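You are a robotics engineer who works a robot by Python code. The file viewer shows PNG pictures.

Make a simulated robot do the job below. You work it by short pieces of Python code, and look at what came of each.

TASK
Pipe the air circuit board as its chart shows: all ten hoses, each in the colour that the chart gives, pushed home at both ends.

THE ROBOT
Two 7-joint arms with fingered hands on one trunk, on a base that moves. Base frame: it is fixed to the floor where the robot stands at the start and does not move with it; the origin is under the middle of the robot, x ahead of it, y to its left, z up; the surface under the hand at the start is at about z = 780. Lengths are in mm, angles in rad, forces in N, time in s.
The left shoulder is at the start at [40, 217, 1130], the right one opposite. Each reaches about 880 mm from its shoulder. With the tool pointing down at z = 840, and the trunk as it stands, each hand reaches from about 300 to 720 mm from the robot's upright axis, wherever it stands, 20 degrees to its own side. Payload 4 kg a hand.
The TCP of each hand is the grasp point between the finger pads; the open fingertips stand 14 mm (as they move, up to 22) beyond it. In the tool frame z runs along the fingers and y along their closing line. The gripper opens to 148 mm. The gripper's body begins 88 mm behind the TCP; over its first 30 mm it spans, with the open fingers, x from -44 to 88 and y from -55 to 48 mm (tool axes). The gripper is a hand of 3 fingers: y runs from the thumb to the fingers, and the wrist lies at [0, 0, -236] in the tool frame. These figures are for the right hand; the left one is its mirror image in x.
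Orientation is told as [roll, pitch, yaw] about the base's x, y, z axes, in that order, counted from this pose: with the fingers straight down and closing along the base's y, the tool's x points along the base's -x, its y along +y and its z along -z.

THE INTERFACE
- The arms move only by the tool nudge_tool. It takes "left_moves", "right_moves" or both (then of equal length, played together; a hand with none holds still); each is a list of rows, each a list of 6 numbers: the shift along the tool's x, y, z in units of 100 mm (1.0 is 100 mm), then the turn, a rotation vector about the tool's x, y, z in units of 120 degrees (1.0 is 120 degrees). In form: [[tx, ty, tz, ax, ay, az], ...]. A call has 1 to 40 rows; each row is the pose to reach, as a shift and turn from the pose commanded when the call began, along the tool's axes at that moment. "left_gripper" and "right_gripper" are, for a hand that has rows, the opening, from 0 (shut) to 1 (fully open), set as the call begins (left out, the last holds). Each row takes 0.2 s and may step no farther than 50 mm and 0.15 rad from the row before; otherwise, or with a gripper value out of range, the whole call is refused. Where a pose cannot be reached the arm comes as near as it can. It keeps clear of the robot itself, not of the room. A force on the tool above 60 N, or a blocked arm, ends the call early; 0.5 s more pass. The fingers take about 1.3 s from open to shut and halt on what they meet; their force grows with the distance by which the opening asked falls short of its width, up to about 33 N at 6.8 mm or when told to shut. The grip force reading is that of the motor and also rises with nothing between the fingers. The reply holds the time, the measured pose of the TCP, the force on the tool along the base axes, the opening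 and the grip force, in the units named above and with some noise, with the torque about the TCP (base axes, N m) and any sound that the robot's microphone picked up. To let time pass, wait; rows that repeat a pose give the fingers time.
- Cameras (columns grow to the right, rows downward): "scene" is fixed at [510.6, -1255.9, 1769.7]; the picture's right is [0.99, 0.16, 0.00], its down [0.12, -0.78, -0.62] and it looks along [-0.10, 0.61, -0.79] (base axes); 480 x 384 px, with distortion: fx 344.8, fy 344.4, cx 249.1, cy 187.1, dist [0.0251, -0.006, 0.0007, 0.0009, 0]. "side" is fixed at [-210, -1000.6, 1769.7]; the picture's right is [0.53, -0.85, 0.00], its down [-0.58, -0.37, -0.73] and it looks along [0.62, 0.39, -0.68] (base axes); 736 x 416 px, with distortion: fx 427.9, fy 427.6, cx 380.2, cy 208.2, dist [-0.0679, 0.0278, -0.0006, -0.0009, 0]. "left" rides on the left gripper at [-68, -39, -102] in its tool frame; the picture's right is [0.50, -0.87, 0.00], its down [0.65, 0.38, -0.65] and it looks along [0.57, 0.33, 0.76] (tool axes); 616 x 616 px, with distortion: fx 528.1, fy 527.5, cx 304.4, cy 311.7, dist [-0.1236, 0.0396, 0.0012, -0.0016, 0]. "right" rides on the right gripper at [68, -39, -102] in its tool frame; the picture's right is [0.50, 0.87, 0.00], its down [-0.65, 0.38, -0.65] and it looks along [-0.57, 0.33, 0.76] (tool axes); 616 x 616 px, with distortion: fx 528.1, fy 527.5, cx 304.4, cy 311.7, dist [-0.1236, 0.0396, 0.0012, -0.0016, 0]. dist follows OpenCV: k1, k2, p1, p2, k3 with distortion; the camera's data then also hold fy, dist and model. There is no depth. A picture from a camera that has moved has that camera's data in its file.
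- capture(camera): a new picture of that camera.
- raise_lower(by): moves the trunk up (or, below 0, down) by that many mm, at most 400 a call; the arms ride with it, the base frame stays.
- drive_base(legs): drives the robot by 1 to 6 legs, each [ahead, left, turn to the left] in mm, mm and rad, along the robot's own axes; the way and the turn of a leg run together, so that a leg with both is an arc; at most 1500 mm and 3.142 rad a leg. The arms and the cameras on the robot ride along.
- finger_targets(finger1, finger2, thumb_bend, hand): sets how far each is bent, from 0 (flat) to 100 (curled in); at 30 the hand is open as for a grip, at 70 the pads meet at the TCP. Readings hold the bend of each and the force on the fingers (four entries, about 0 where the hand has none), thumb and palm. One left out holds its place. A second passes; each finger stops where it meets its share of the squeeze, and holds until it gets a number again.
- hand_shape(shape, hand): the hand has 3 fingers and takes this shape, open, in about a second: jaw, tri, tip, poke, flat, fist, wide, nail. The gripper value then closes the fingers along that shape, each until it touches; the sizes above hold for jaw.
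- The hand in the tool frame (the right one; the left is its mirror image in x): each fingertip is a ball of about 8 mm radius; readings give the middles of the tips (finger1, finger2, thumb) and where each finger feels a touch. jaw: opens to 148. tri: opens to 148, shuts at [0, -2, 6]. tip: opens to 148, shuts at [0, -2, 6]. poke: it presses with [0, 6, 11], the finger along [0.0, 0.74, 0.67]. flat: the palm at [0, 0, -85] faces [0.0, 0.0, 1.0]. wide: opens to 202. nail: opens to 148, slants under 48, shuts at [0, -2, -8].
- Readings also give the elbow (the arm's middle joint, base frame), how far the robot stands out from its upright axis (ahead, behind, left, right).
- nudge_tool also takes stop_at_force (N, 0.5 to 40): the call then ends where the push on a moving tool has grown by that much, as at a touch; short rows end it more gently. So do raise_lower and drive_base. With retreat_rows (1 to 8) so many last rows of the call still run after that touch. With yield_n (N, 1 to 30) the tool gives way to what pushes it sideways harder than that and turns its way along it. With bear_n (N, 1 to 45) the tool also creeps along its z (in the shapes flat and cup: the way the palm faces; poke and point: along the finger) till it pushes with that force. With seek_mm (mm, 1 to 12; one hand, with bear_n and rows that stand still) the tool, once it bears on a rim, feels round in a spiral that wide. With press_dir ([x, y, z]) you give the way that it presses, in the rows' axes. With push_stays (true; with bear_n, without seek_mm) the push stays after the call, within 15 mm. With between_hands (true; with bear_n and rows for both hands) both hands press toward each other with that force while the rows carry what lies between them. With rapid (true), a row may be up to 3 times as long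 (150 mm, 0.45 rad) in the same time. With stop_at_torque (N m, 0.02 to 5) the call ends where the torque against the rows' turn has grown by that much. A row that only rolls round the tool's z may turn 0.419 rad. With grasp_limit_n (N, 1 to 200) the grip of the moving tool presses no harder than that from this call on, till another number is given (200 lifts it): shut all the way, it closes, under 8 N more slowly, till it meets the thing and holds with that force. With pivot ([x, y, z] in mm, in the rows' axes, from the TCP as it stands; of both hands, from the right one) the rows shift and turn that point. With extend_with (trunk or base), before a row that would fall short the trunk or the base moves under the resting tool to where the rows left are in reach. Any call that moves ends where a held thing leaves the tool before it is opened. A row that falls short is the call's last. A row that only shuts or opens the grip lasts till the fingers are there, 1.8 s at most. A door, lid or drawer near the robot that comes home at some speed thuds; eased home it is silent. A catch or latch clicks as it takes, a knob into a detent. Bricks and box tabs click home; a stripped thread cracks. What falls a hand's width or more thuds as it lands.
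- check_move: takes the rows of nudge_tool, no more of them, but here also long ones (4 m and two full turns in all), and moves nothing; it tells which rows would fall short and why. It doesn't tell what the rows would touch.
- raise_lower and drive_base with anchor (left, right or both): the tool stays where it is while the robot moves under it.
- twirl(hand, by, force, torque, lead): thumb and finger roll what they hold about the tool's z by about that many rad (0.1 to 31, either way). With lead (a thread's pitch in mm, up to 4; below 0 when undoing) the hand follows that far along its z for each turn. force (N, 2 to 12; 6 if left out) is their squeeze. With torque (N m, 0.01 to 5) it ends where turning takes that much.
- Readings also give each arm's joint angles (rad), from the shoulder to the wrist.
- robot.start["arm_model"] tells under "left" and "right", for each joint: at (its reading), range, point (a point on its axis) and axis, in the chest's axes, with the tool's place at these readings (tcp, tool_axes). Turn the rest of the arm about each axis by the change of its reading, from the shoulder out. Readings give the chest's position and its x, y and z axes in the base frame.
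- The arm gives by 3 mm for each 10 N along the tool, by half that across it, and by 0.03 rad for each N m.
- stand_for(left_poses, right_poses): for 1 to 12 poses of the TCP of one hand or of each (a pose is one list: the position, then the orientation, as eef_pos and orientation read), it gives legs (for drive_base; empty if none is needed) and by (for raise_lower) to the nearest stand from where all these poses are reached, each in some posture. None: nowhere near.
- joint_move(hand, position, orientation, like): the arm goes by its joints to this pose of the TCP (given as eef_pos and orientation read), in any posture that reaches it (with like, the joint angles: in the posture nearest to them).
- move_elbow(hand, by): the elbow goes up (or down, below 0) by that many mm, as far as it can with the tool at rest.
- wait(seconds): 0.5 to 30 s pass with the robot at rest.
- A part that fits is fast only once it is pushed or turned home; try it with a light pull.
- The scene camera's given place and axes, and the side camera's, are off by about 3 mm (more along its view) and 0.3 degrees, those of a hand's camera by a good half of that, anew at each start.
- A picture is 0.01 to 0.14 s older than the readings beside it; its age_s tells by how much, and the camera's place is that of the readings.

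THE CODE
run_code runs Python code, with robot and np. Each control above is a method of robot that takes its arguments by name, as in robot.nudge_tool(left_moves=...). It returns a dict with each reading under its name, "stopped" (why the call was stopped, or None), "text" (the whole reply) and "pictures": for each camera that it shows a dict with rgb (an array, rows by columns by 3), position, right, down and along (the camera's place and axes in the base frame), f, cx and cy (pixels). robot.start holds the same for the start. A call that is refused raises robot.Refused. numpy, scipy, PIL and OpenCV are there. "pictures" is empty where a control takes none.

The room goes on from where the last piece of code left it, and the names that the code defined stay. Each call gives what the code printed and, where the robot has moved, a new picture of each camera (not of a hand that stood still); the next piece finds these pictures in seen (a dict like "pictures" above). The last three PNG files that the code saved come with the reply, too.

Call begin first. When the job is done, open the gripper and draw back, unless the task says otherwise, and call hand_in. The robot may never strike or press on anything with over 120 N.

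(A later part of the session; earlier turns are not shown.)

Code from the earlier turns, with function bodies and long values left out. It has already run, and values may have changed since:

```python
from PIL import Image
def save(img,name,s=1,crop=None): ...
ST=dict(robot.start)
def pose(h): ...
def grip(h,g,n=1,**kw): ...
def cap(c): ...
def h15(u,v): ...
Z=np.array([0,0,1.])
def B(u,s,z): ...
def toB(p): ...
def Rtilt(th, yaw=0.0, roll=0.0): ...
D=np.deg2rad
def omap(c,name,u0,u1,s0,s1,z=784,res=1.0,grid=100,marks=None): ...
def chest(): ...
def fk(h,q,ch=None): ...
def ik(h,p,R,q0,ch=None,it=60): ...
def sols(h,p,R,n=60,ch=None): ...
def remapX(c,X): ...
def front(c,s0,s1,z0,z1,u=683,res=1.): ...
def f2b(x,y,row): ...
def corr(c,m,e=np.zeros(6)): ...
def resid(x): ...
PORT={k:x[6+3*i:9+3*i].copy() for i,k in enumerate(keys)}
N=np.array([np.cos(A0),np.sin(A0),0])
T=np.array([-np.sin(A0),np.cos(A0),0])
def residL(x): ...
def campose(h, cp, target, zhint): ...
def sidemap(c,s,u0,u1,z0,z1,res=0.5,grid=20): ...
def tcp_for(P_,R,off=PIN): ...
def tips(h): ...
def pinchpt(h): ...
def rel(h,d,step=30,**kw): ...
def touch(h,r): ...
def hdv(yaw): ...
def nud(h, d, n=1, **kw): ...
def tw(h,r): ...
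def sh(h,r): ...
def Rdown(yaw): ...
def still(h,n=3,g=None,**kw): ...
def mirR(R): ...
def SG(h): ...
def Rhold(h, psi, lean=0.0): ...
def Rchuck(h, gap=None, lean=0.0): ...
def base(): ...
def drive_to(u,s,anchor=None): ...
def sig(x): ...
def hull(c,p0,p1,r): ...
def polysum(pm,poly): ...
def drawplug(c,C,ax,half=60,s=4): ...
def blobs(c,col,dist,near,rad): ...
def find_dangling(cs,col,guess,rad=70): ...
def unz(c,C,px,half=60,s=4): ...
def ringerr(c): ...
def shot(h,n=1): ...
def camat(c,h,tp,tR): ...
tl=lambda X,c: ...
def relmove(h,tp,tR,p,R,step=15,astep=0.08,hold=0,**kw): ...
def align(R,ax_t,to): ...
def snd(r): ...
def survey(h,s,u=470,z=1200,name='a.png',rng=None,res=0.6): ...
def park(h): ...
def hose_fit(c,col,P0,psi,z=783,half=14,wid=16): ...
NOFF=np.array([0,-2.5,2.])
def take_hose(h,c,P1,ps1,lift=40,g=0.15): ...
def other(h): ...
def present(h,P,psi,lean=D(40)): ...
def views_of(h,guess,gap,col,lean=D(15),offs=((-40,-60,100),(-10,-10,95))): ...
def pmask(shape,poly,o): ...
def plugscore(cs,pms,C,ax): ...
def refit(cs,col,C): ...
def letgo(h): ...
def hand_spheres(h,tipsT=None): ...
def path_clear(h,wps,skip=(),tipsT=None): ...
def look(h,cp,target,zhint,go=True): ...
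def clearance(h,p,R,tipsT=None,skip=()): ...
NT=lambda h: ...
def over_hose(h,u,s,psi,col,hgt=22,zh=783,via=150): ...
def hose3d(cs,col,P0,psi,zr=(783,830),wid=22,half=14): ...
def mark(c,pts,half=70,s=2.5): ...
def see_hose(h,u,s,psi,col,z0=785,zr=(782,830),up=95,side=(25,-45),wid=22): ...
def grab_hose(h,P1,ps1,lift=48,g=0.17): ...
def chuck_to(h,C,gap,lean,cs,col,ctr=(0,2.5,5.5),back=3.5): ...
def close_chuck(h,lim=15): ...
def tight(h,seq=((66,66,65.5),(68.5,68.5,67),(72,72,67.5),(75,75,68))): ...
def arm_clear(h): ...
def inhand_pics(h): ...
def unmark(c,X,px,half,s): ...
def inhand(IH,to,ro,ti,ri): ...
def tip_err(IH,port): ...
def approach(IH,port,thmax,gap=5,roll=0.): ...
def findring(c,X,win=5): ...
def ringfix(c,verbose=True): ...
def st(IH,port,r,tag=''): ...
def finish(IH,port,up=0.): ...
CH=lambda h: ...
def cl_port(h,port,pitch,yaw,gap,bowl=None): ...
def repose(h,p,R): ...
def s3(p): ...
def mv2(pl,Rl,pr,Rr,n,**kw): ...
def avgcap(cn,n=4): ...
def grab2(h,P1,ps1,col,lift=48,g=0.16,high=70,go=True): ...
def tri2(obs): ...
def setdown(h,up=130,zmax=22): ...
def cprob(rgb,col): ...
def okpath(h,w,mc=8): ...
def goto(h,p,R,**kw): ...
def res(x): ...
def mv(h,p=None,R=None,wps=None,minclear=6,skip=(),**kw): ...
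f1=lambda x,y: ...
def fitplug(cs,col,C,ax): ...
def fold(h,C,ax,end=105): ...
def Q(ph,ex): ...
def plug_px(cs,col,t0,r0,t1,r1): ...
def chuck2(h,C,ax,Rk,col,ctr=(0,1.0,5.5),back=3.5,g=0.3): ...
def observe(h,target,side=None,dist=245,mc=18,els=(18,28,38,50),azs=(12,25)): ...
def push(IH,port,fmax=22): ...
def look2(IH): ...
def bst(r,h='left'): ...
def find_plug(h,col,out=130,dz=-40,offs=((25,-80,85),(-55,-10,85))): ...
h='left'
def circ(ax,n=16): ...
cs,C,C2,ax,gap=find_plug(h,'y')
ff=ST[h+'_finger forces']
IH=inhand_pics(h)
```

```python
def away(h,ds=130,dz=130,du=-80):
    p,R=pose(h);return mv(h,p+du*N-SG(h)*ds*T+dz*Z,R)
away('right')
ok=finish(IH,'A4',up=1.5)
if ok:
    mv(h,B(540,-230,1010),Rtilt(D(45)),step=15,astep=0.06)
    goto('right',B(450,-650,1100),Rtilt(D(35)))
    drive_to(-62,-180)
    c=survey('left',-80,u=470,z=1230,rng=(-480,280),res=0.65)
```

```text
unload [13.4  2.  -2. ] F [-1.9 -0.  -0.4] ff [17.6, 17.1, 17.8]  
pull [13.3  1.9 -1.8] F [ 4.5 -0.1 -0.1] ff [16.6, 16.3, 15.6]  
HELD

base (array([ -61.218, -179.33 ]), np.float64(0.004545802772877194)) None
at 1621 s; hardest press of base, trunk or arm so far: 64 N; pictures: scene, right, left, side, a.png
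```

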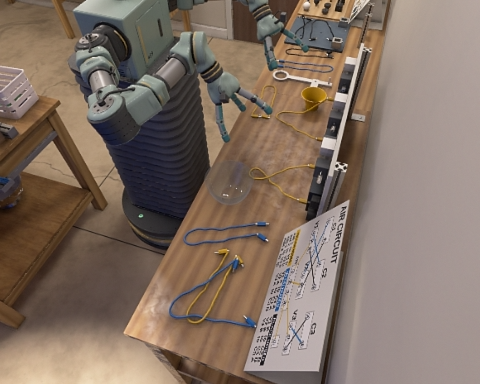

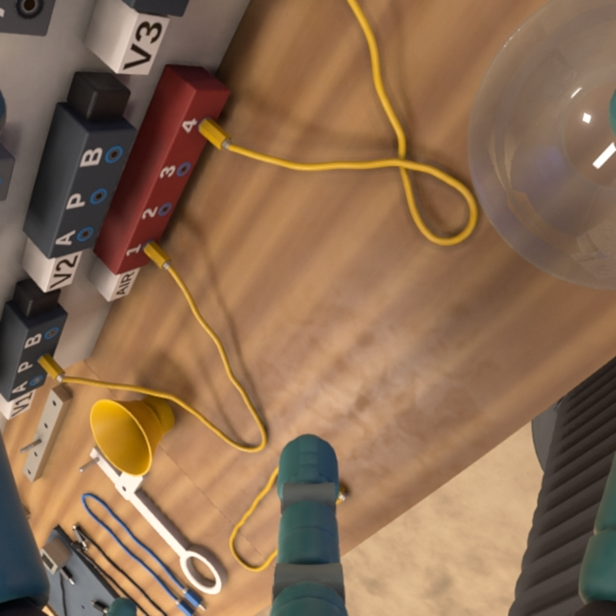

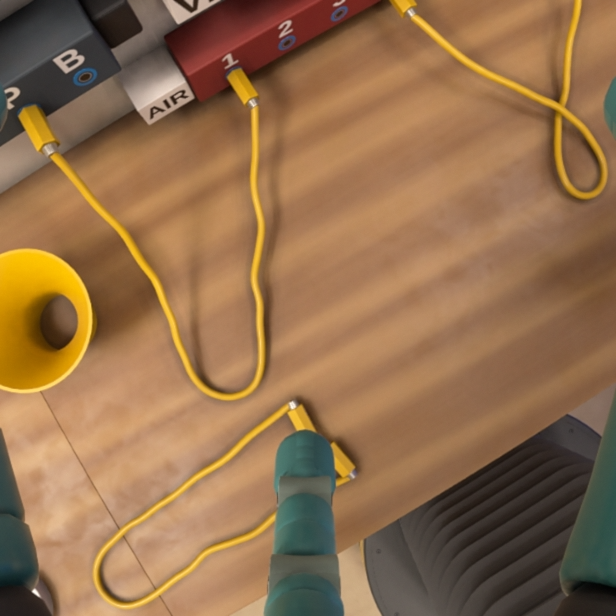

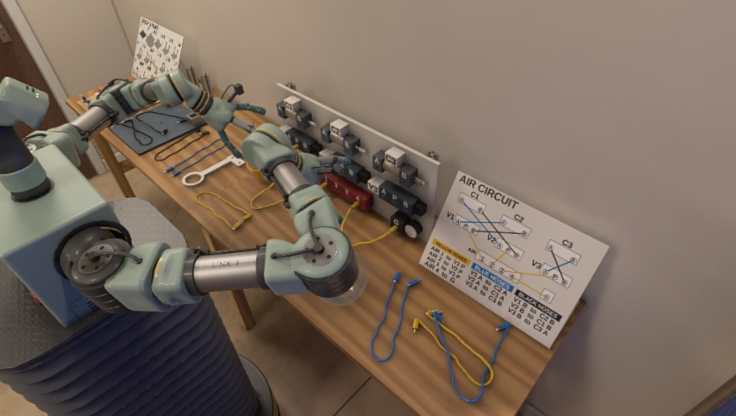

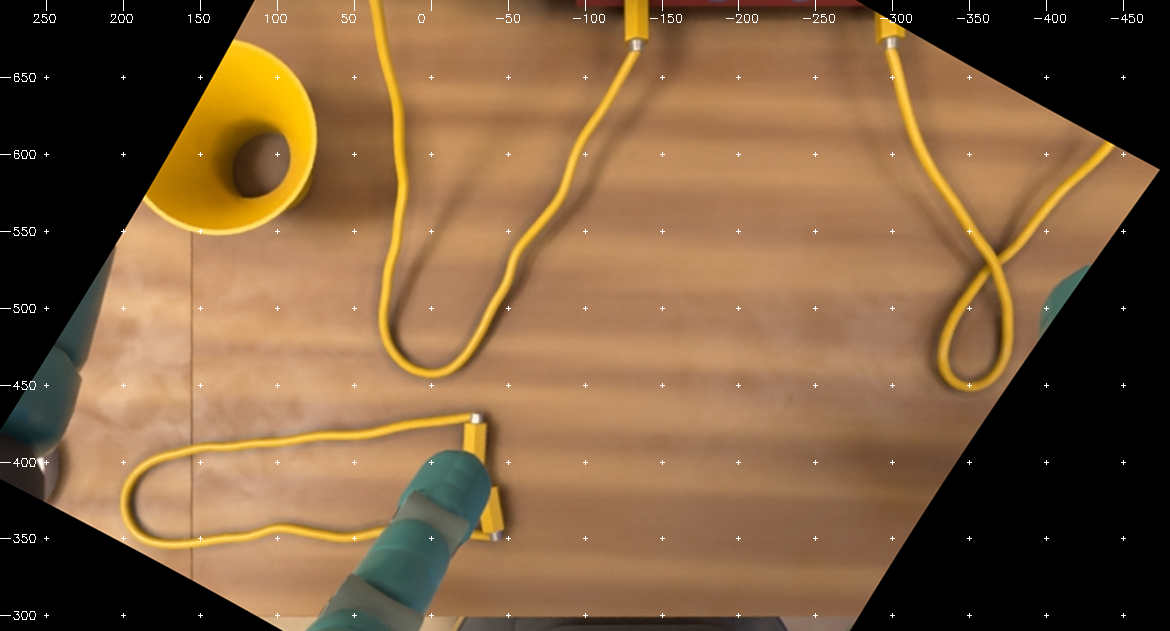

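```python
def pick(h,u,s,psi,col,z0=785,zr=(782,800),wid=12,up=105,side=(15,-50),lift=56,g=0.16,high=80,qmin=0.38):
    goto(h,B(u,s,z0+up+70)-hdv(D(psi))[0]*35,Rhold(h,D(psi)))
    P1,ps1,pit,q=see_hose(h,u,s,D(psi),col,z0=z0,zr=zr,wid=wid,up=up,side=side)
    if q<qmin: print('poor fit');return False
    return grab2(h,P1,ps1,col,lift=lift,g=g,high=high)
ok=pick('left',412,112,-84,'y')
if ok:
    goto('right',B(470,-420,1080),Rchuck('right',D(100),D(15)))
    mv('left',B(430,60,1000),Rhold('left',D(-82),D(20)),step=15)
    present('left',B(465,-100,970),D(-80))
    h='right';cs,C,C2,ax,gap=find_plug(h,'y')
```

```text
hose [413.4 112.1 786.6] psi -85 pitch -1 q 0.57
fine [ 0.  0. -0.] 0.82
shut w 2.6 [74.0, 73.0, 63.0] z 781.2
lifted w 2.1 None []
plug [ 505.6 -231.1  930.8] q 0.73
free fit [ 505.3 -231.3  930.8] [ 0.049  0.046 -0.998] 0.75 gap 106 out 137
at 1659 s; hardest press of base, trunk or arm so far: 64 N; pictures: scene, right, left, side, b.png, a.png
```

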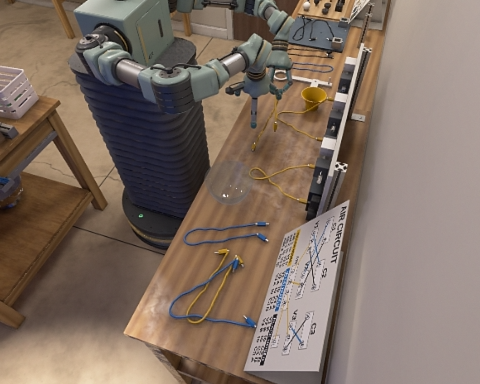

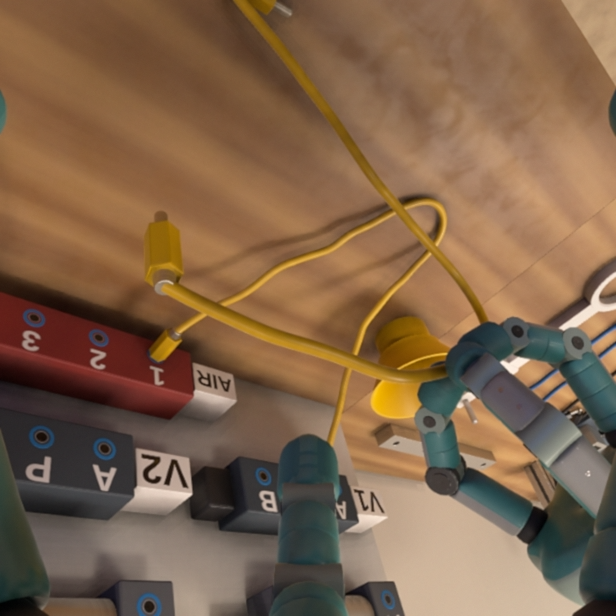

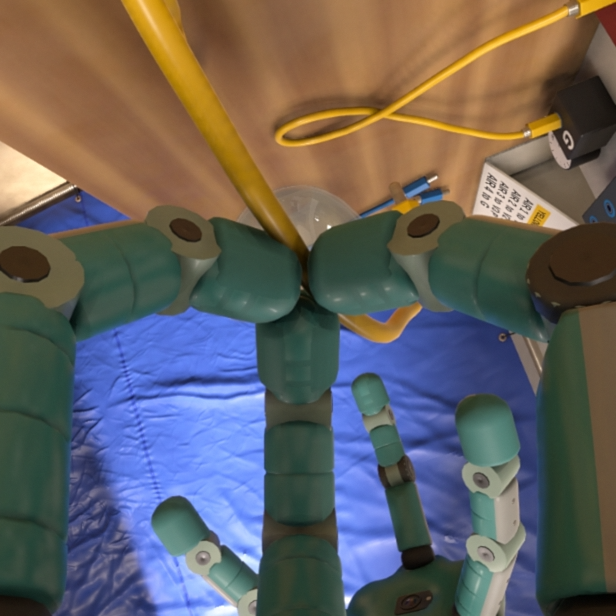

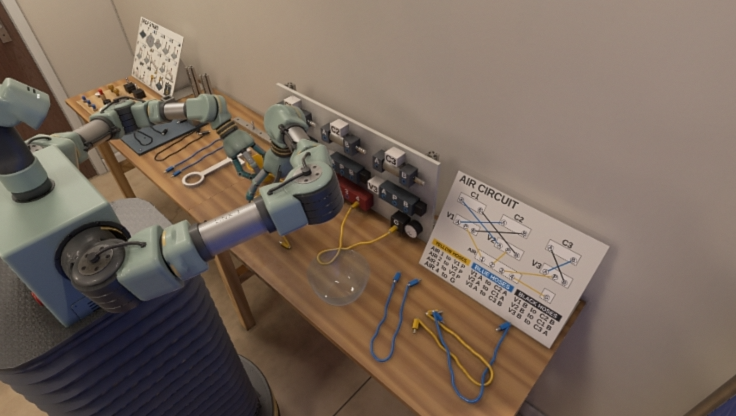

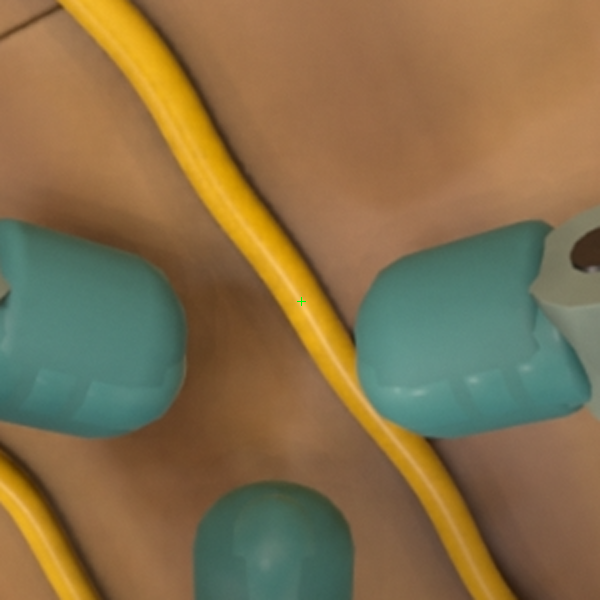

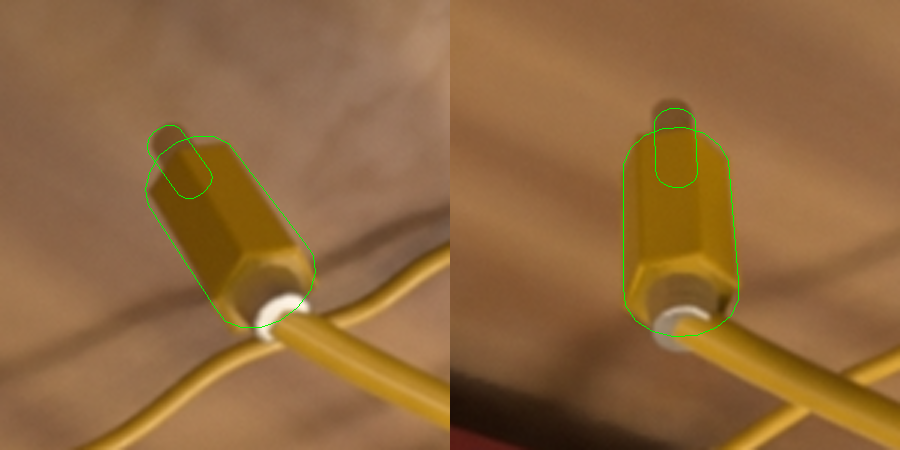

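```python
def grip_plug(h,C2,gap,col,ax=-Z,lean=6):
    C=chuck2(h,C2,ax,Rchuck(h,gap,D(lean)),col,back=4)
    c=close_chuck(h,18);ff=ST[h+'_finger forces']
    ok=min(ff[0],ff[1],ff[4])>8 and ST[h+'_gripper_width']>6
    if ok: letgo(other(h));print('held',ST[h+'_gripper_width'],ST[h+'_finger forces'])
    return ok
if grip_plug(h,C2,gap,'y'):
    mv('left',B(440,80,1120),Rhold('left',D(-80),D(25)))
    mv(h,B(500,-220,930),Rtilt(D(10)),step=15,astep=0.07)
    mv(h,B(550,-220,885),Rtilt(D(45)),step=15,astep=0.07)
    mv(h,B(600,-226,850),Rtilt(D(70)),step=15,astep=0.06)
    arm_clear(h)
    observe('left',pose(h)[0]+10*N)
    IH=inhand_pics(h)
```

```text
near shift [ 0.7 -0.1] 0.78
[15.6, 15.7, 0.0, 0.1, 15.7, 0.1] [[11.3, 6.6, 5.2], [-9.6, 5.0, 5.4], [0.5, -11.1, 5.4]] ['right_touch: [[6.7, 5.2, 5.3], [-4.6, 2.7, 5.0], [0.6, -6.2, 4.8]]']
held 11.7 [15.7, 15.6, 0.1, 0.1, 15.8, 0.0]
wrist [ 378. -224.  930.] elbow [ 303. -472. 1044.] {'table': 105, 'funnel': 293, 'bowl': 78, 'post1': 906, 'post2': 1037, 'sock1': 796, 'sock2': 1031} [1.122, 0.291, -1.822, 1.531, 0.269, -1.532, -0.82]
observer el 18 az 12 [ 586. -114.  878.]
wrist [ 562.    3. 1079.] elbow [ 312.  143. 1105.] {'table': 254, 'funnel': 177, 'bowl': 415, 'post1': 610, 'post2': 730, 'sock1': 534, 'sock2': 733} [1.262, 0.368, -1.34, 1.03, 2.033, -1.328, -1.515]
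at 1689 s; hardest press of base, trunk or arm so far: 64 N; pictures: scene, right, left, side, c.png, b.png, a.png
```

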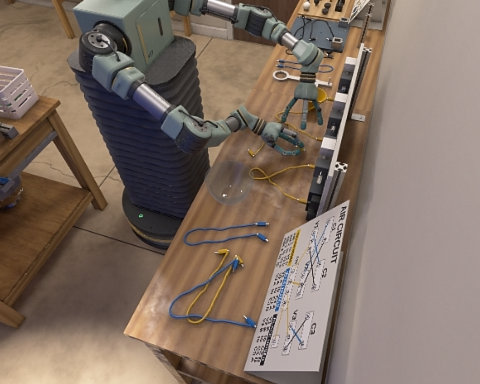

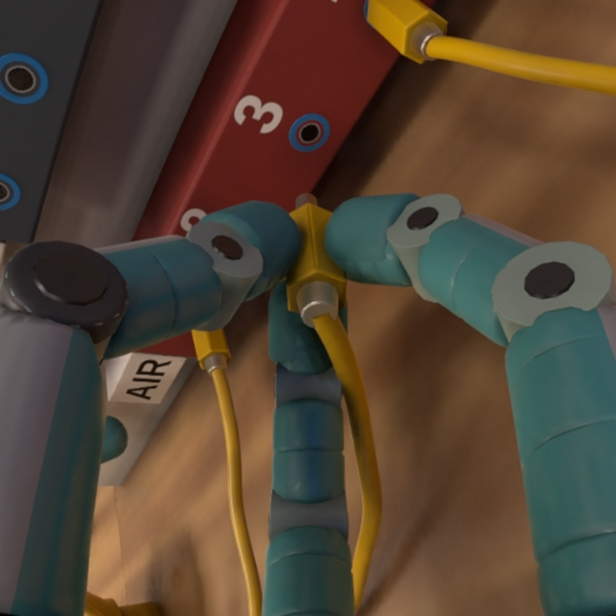

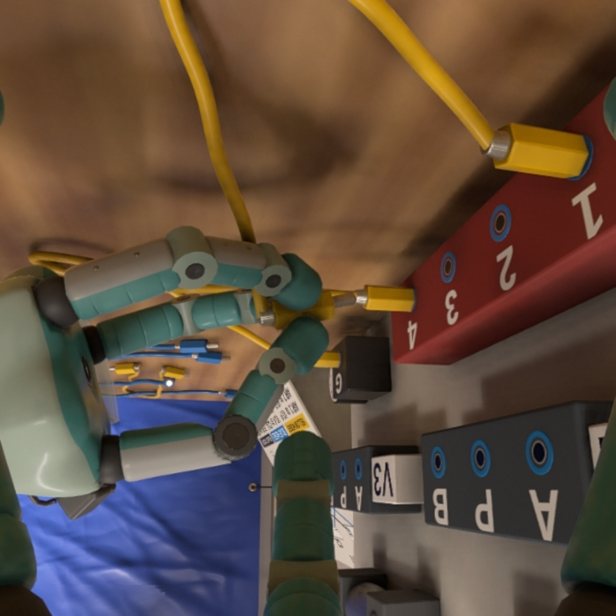

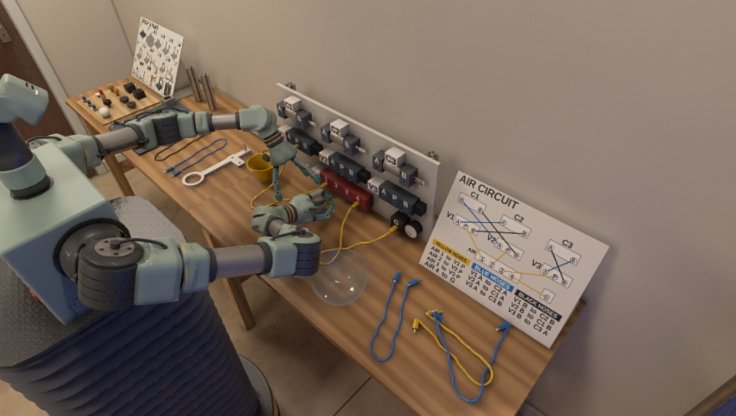

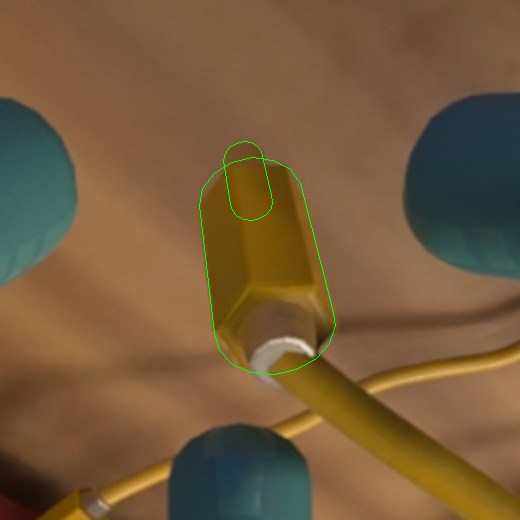

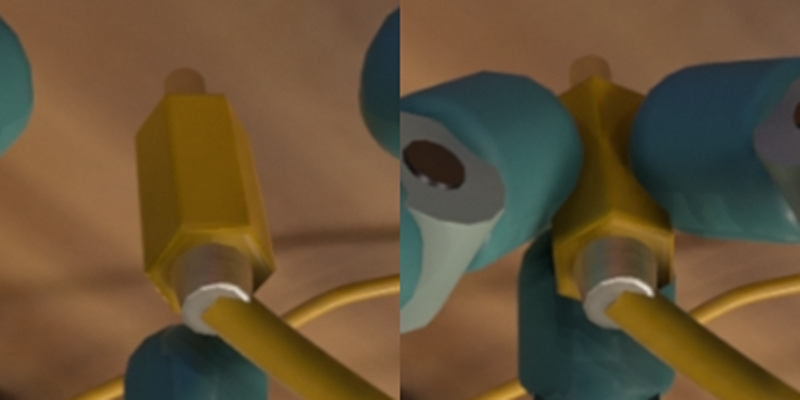

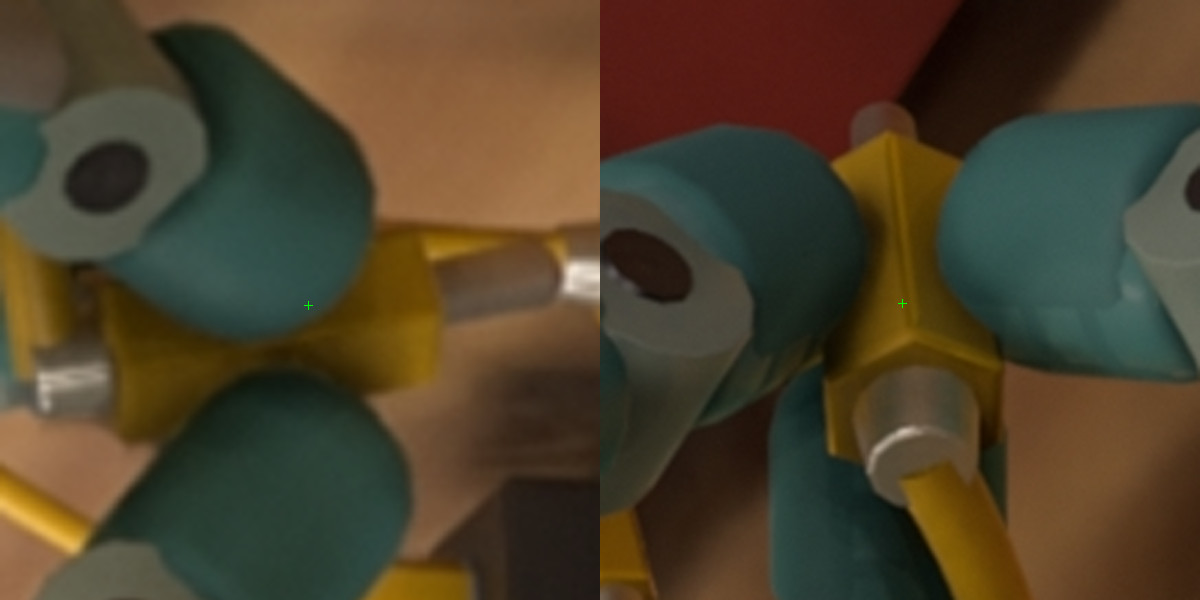

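```python
def insert(IH,port,thmax,to,ro,ti,ri,roll=0.):
    inhand(IH,to,ro,ti,ri)
    approach(IH,port,D(thmax),roll=roll)
    if np.hypot(*IH['e'][1:])>1.3: print('misaligned');return False
    ok=push(IH,port);look2(IH)
    if not ok: return False
    away(other(IH['h']))
    return finish(IH,port,up=1.5 if IH['drop']>0.05 else 0)
ok=insert(IH,'A3',78,(558,273),(33,380),(883,127),(914,465))
if ok:
    mv(h,B(540,-300,1010),Rtilt(D(45)),step=15,astep=0.06)
    goto('right',B(450,-480,1100),Rtilt(D(35)))
    c=survey('left',-150,u=470,z=1230,rng=(-480,150),res=0.6)
```

```text
left ['V2A', 'V2P', 'V2B', 'A2', 'A3'] shift [ 0.8 -1.1  0.1] rms 0.23
  right ['A3'] shift [-0.1 -0.7 -0.7] rms 0.11
tip [ 2.5 -2.  34.1] rear [  2.1   1.  -12.8] len 47.0 err 0.32 0.0 ax [ 0.009 -0.065  0.998]
plug pitch down 8.3 clear ('table', 17.3) ('board', 4.3)
  right ['A3'] shift [ 0.2 -0.7 -0.3] rms 0.07
tip-port [-5.6  0.9  0.1]
  right ['A3'] shift [ 0.2 -0.7 -0.3] rms 0.06
tip-port [-5.6  0.9 -0. ]
wrist [ 414. -228.  874.] elbow [ 300. -437. 1029.] {'table': 49, 'funnel': 271, 'bowl': 52, 'post1': 897, 'post2': 1030, 'sock1': 786, 'sock2': 1024} [1.086, 0.19, -1.906, 1.206, 0.016, -1.344, -0.689]
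enter [ 2.2 -0.3  1.2] F [-0.3  0.  -1.1] ff [16.0, 16.2, 15.8]  
level [ 3.5 -0.8 -0.6] F [-3.2  0.1  2.3] ff [16.3, 16.3, 17.2]  
level [ 3.1 -0.8 -1.8] F [-4.1 -0.4  3.3] ff [16.2, 16.1, 19.6]  
push [ 5.9 -1.3 -2.4] F [-5.8 -0.2  3.7] ff [16.7, 16.1, 20.0]  
push [ 6.4 -1.2 -2.5] F [-5.3  0.8  2.7] ff [16.6, 16.1, 20.1]  
push [ 8.2  1.5 -2.6] F [-9.   0.9  3.8] ff [17.4, 16.6, 20.6]  
push [ 8.9 -0.  -1.3] F [-11.2  -0.4   3.8] ff [17.7, 17.0, 20.5]  
push [12.   0.3 -3.2] F [-9.4 -0.8  3.7] ff [17.8, 17.3, 20.8]  
push [12.7  1.8 -1.2] F [-9.1 -0.1  1.6] ff [18.1, 17.4, 19.5] snap 
unload [12.7  1.6 -1.1] F [-3.2 -0.   0.3] ff [17.7, 17.7, 17.2]  
pull [11.9  0.2 -0.8] F [ 5.1  0.5 -0.3] ff [16.5, 16.9, 14.4]  
HELD
at 1722 s; hardest press of base, trunk or arm so far: 64 N; pictures: scene, right, left, side, a.png
```

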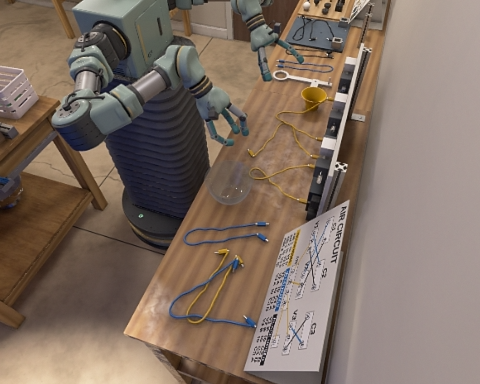

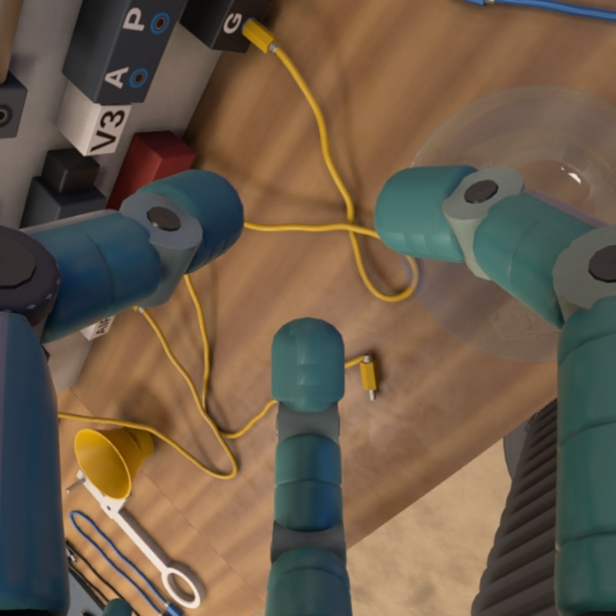

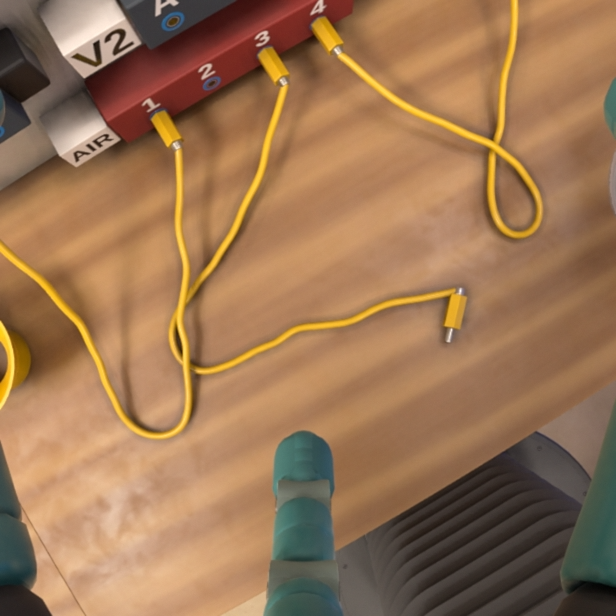

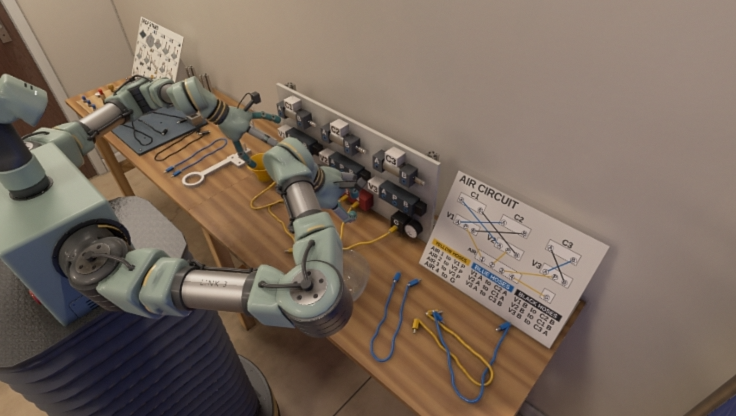

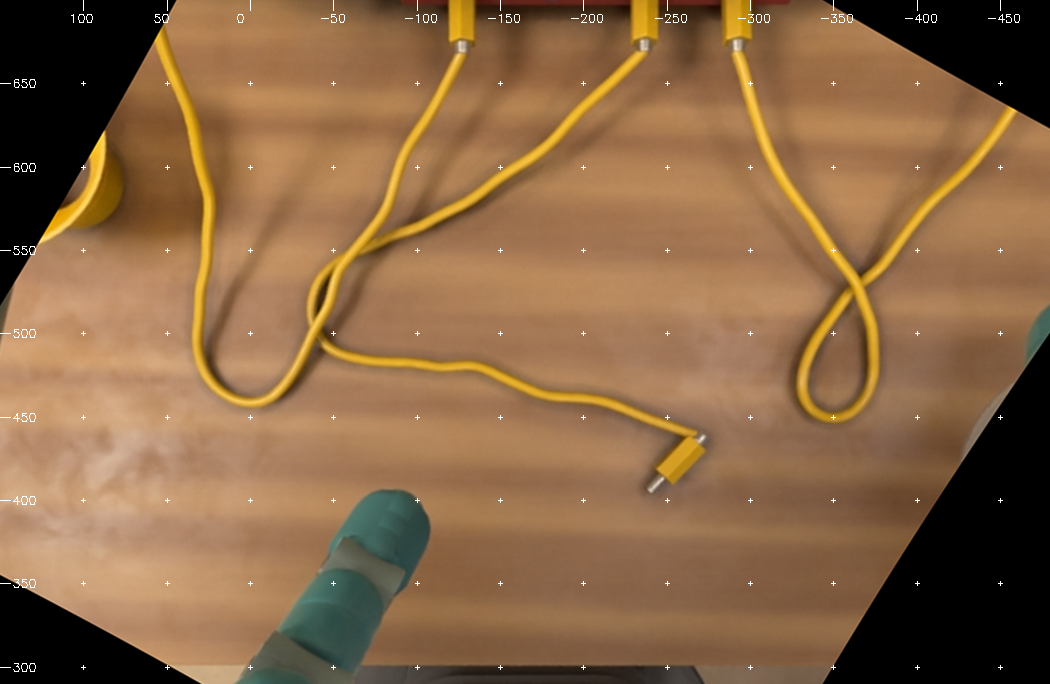

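```python
ok=pick('left',479,-135,-102,'y',lift=24)
if ok:
    goto('right',B(470,-620,1130),Rchuck('right',D(100),D(15)))
    mv('left',B(490,-200,830),Rhold('left',D(-95)),step=12)
    present('left',B(475,-270,1010),D(-85))
    drive_to(-62,-300,anchor='both')
    h='right';cs,C,C2,ax,gap=find_plug(h,'y')
```

```text
hose [ 478.7 -134.9  784.2] psi -105 pitch -17 q 0.52
fine [ 0.4 -0.1 -0. ] 0.76
shut w 0.0 [75.0, 75.0, 63.0] z 784.6
lifted w 0.0 None []
base (array([ -57.395, -303.413]), np.float64(0.007545802772877197)) None
no candidate [[array([526.801,  41.184])], []]
plug [ 484.5 -399.4  970.8] q 0
free fit [ 475.9 -387.8  975.4] [ 0.47   0.436 -0.768] 0.09 gap 91 out 118
at 1758 s; hardest press of base, trunk or arm so far: 64 N; pictures: scene, right, left, side, b.png, a.png
```

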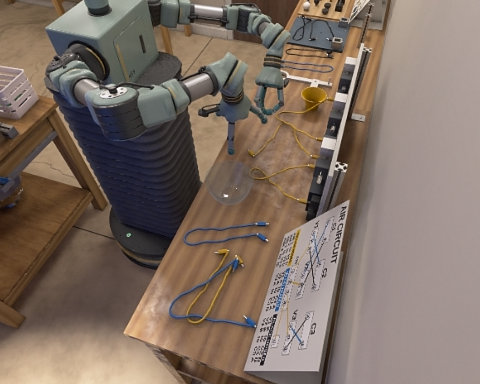

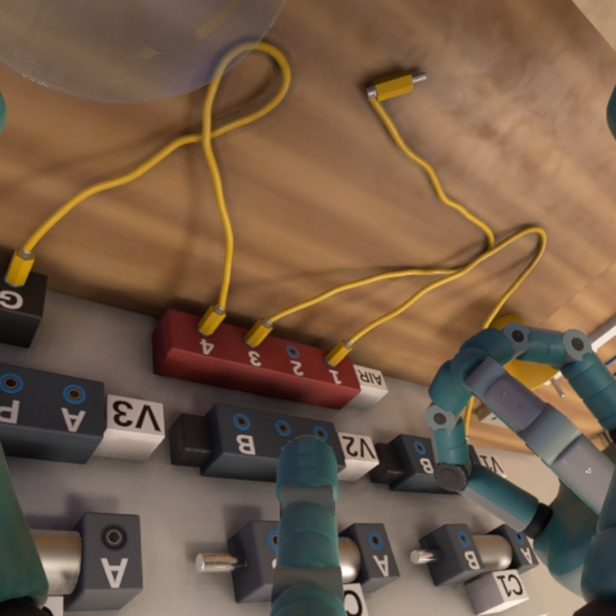

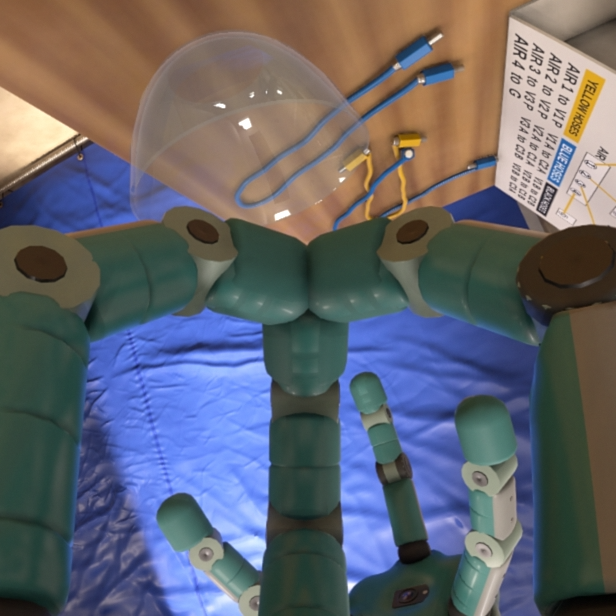

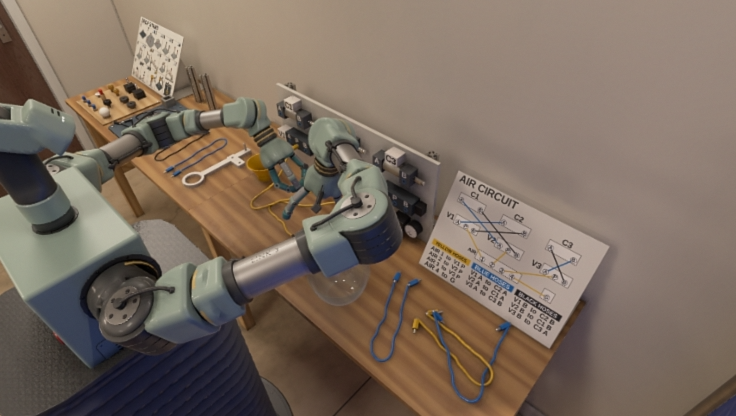

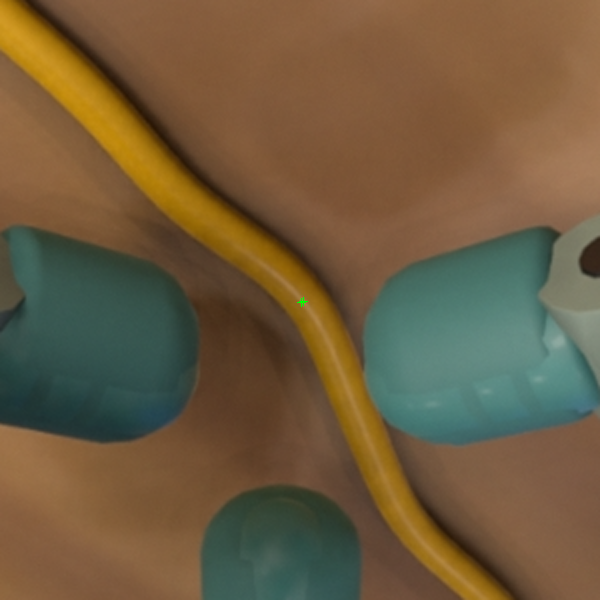

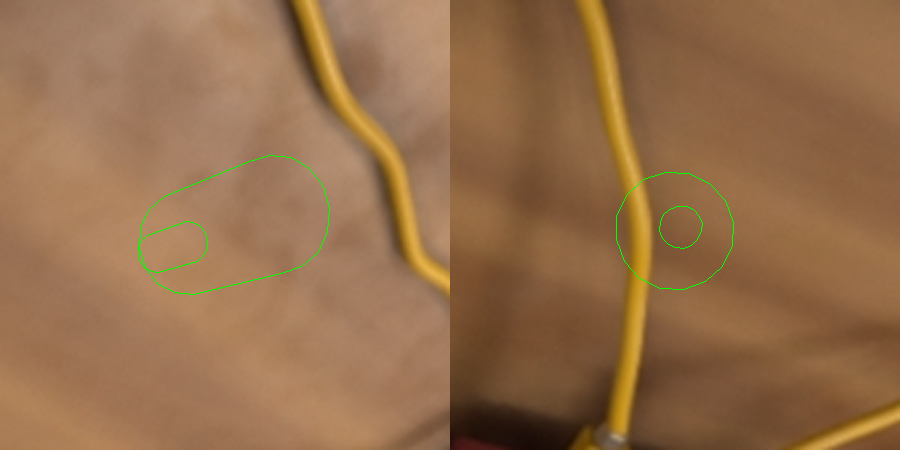

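```python
def grab2(h,P1,ps1,col,lift=48,g=0.16,high=70,go=True,zs=780.):
    Rg=Rhold(h,ps1);Pg=np.array([P1[0],P1[1],zs])
    air=P1[2]>zs+8.5
    tgt=tcp_for(P1,Rg,np.array([0,-2.5,-6.])) if air else tcp_for(Pg+9*Z,Rg,NOFF)
    grip(h,g,6)
    mv(h,tgt+high*Z,Rg)
    cc=clearance(h,tgt-(0 if air else 9)*Z,Rg,skip=('table',));assert cc[1]>3,cc
    r=mv(h,tgt+14*Z,Rg,step=14,hold=1,skip=('table',),minclear=3)
    c=shot(h);P2,_,q=hose_fit(c,col,P1,ps1,z=P1[2],half=8,wid=10)
    d=(P2-P1)*[1,1,0]
    print('fine',toB(d).round(1),round(q,2),'air' if air else '')
    Image.fromarray(mark(c,[P1,P1+d],150,2)).save('b.png')
    if q>0.35 and np.linalg.norm(d)<6: tgt=tgt+d
    elif go!='force':
        print('fine look poor: not grabbing');return False
    if air:
        r=relmove(h,c['tp'],c['tR'],tgt,Rg,step=3,stop_at_force=3)
        if r['stopped'] and pose(h)[0][2]>zs+6: print(r['stopped']);return False
        r=still(h,8,g=0,grasp_limit_n=5)
    else:
        relmove(h,c['tp'],c['tR'],tgt+2*Z,Rg,step=6)
        r=nud(h,-18*Z,9,stop_at_force=3.5)
        r=still(h,4,bear_n=3.5);z=pose(h)[0][2]
        if z>zs+5.5: print('did not reach the table',z);return False
        r=still(h,8,g=0,bear_n=3.5,grasp_limit_n=5)
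    print('shut w',ST[h+'_gripper_width'],ST[h+'_bend'],'z',pose(h)[0][2].round(1))
    r=nud(h,lift*Z,max(2,int(lift/8)))
    b=ST[h+'_bend'];held=b[0]+b[1]<149.5
    print('lifted w',ST[h+'_gripper_width'],b,r['stopped'],snd(r),'HELD' if held else 'EMPTY')
    return held
mv('right',B(470,-620,1130),Rchuck('right',D(100),D(15)))
ok=pick('left',472,-153,-113,'y',lift=24)
if ok:
    mv('left',B(485,-210,830),Rhold('left',D(-95)),step=12)
    present('left',B(475,-270,1010),D(-85))
    h='right';cs,C,C2,ax,gap=find_plug(h,'y',out=118)
```

```text
hose [ 474.8 -154.2  784.5] psi -116 pitch 4 q 0.43
fine [ 0.  0. -0.] 0.56 
shut w 2.4 [73.0, 73.0, 63.0] z 781.0
lifted w 1.9 [73.0, 73.0, 63.0] None [] HELD
plug [ 503.3 -380.1  996.2] q 0.74
free fit [ 503.3 -380.1  996.6] [ 0.041  0.057 -0.998] 0.76 gap 105 out 114
at 1790 s; hardest press of base, trunk or arm so far: 64 N; pictures: scene, right, side, b.png, a.png
```

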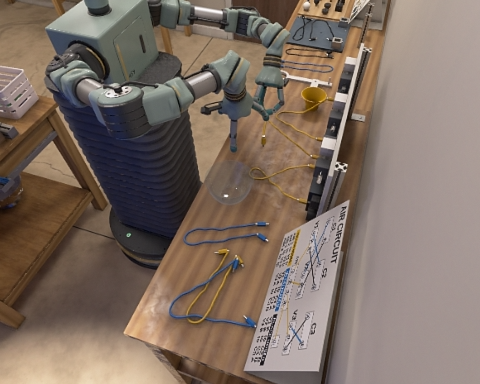

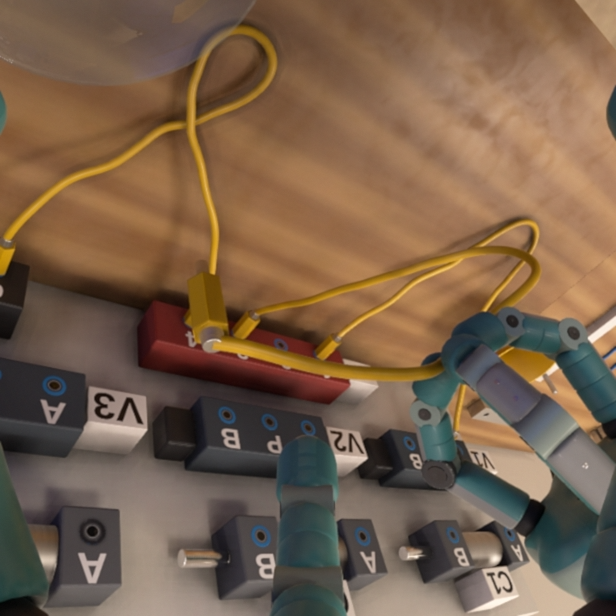

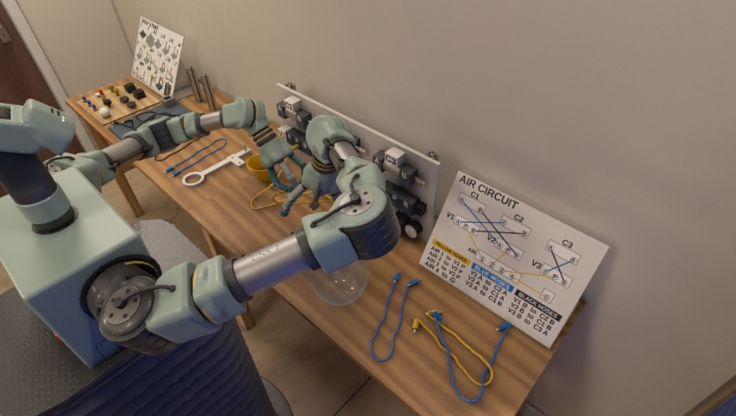

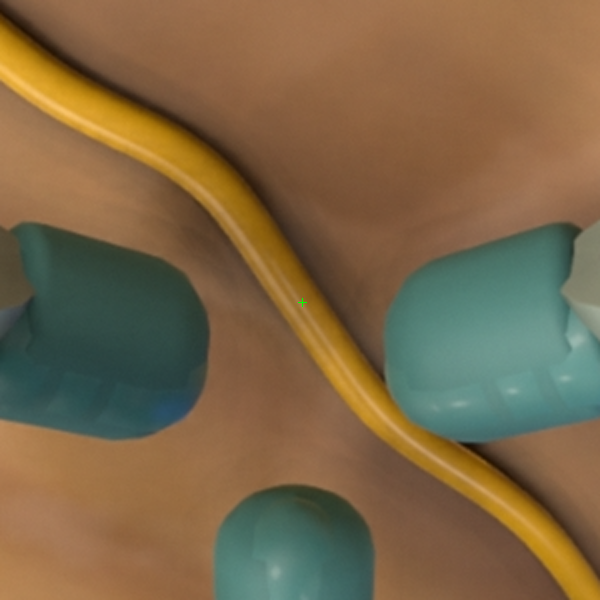

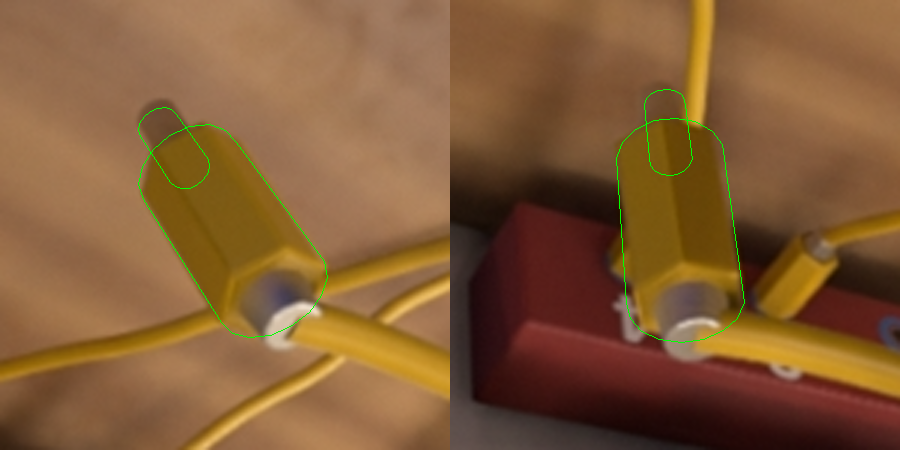

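```python
def stage(h,port,th=75,via=None,u=603,dz=None):
    P=toB(PORT[port]);p=toB(pose(h)[0]);dz=(82*np.cos(D(th))+4 if dz is None else dz)
    z=P[2]+dz
    mv(h,B(min(p[0],510),(p[1]+P[1])/2 if via is None else via,max(p[2]-20,z+40)),Rtilt(D(12)),step=15,astep=0.07)
    mv(h,B(555,P[1],z+25),Rtilt(D(45)),step=15,astep=0.07)
    mv(h,B(u,P[1],z),Rtilt(D(th)),step=15,astep=0.06)
    arm_clear(h)
if grip_plug(h,C2,gap,'y',lean=10):
    mv('left',B(440,-60,1150),Rhold('left',D(-80),D(25)))
    stage(h,'V3P',75)
    observe('left',pose(h)[0]+10*N)
    IH=inhand_pics(h)
```

```text
near shift [ 0.2 -1.6] 0.68
[15.9, 15.5, 0.0, 0.1, 14.8, 0.0] [[8.6, 5.8, 4.7], [-8.9, 5.1, 5.3], [-0.3, -10.2, 5.0]] ['right_touch: [[4.9, 2.7, 4.4], [-6.7, 3.2, 5.1], [-0.4, -5.1, 6.0]]']
held 9.4 [15.8, 15.3, 0.0, 0.1, 15.1, 0.0]
wrist [ 375. -435. 1000.] elbow [ 279. -688. 1084.] {'table': 175, 'funnel': 494, 'bowl': 82, 'post1': 1106, 'post2': 1240, 'sock1': 1009, 'sock2': 1245} [1.189, 0.562, -1.719, 1.813, 0.232, -1.525, -0.93]
observer el 18 az 12 [ 590. -324.  969.]
wrist [ 564. -205. 1172.] elbow [ 338.  -39. 1152.] {'table': 317, 'funnel': 309, 'bowl': 326, 'post1': 761, 'post2': 884, 'sock1': 690, 'sock2': 902} [1.391, 0.208, -1.269, 1.011, 2.023, -1.484, -1.265]
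at 1821 s; hardest press of base, trunk or arm so far: 64 N; pictures: scene, right, left, side, c.png, b.png, a.png
```

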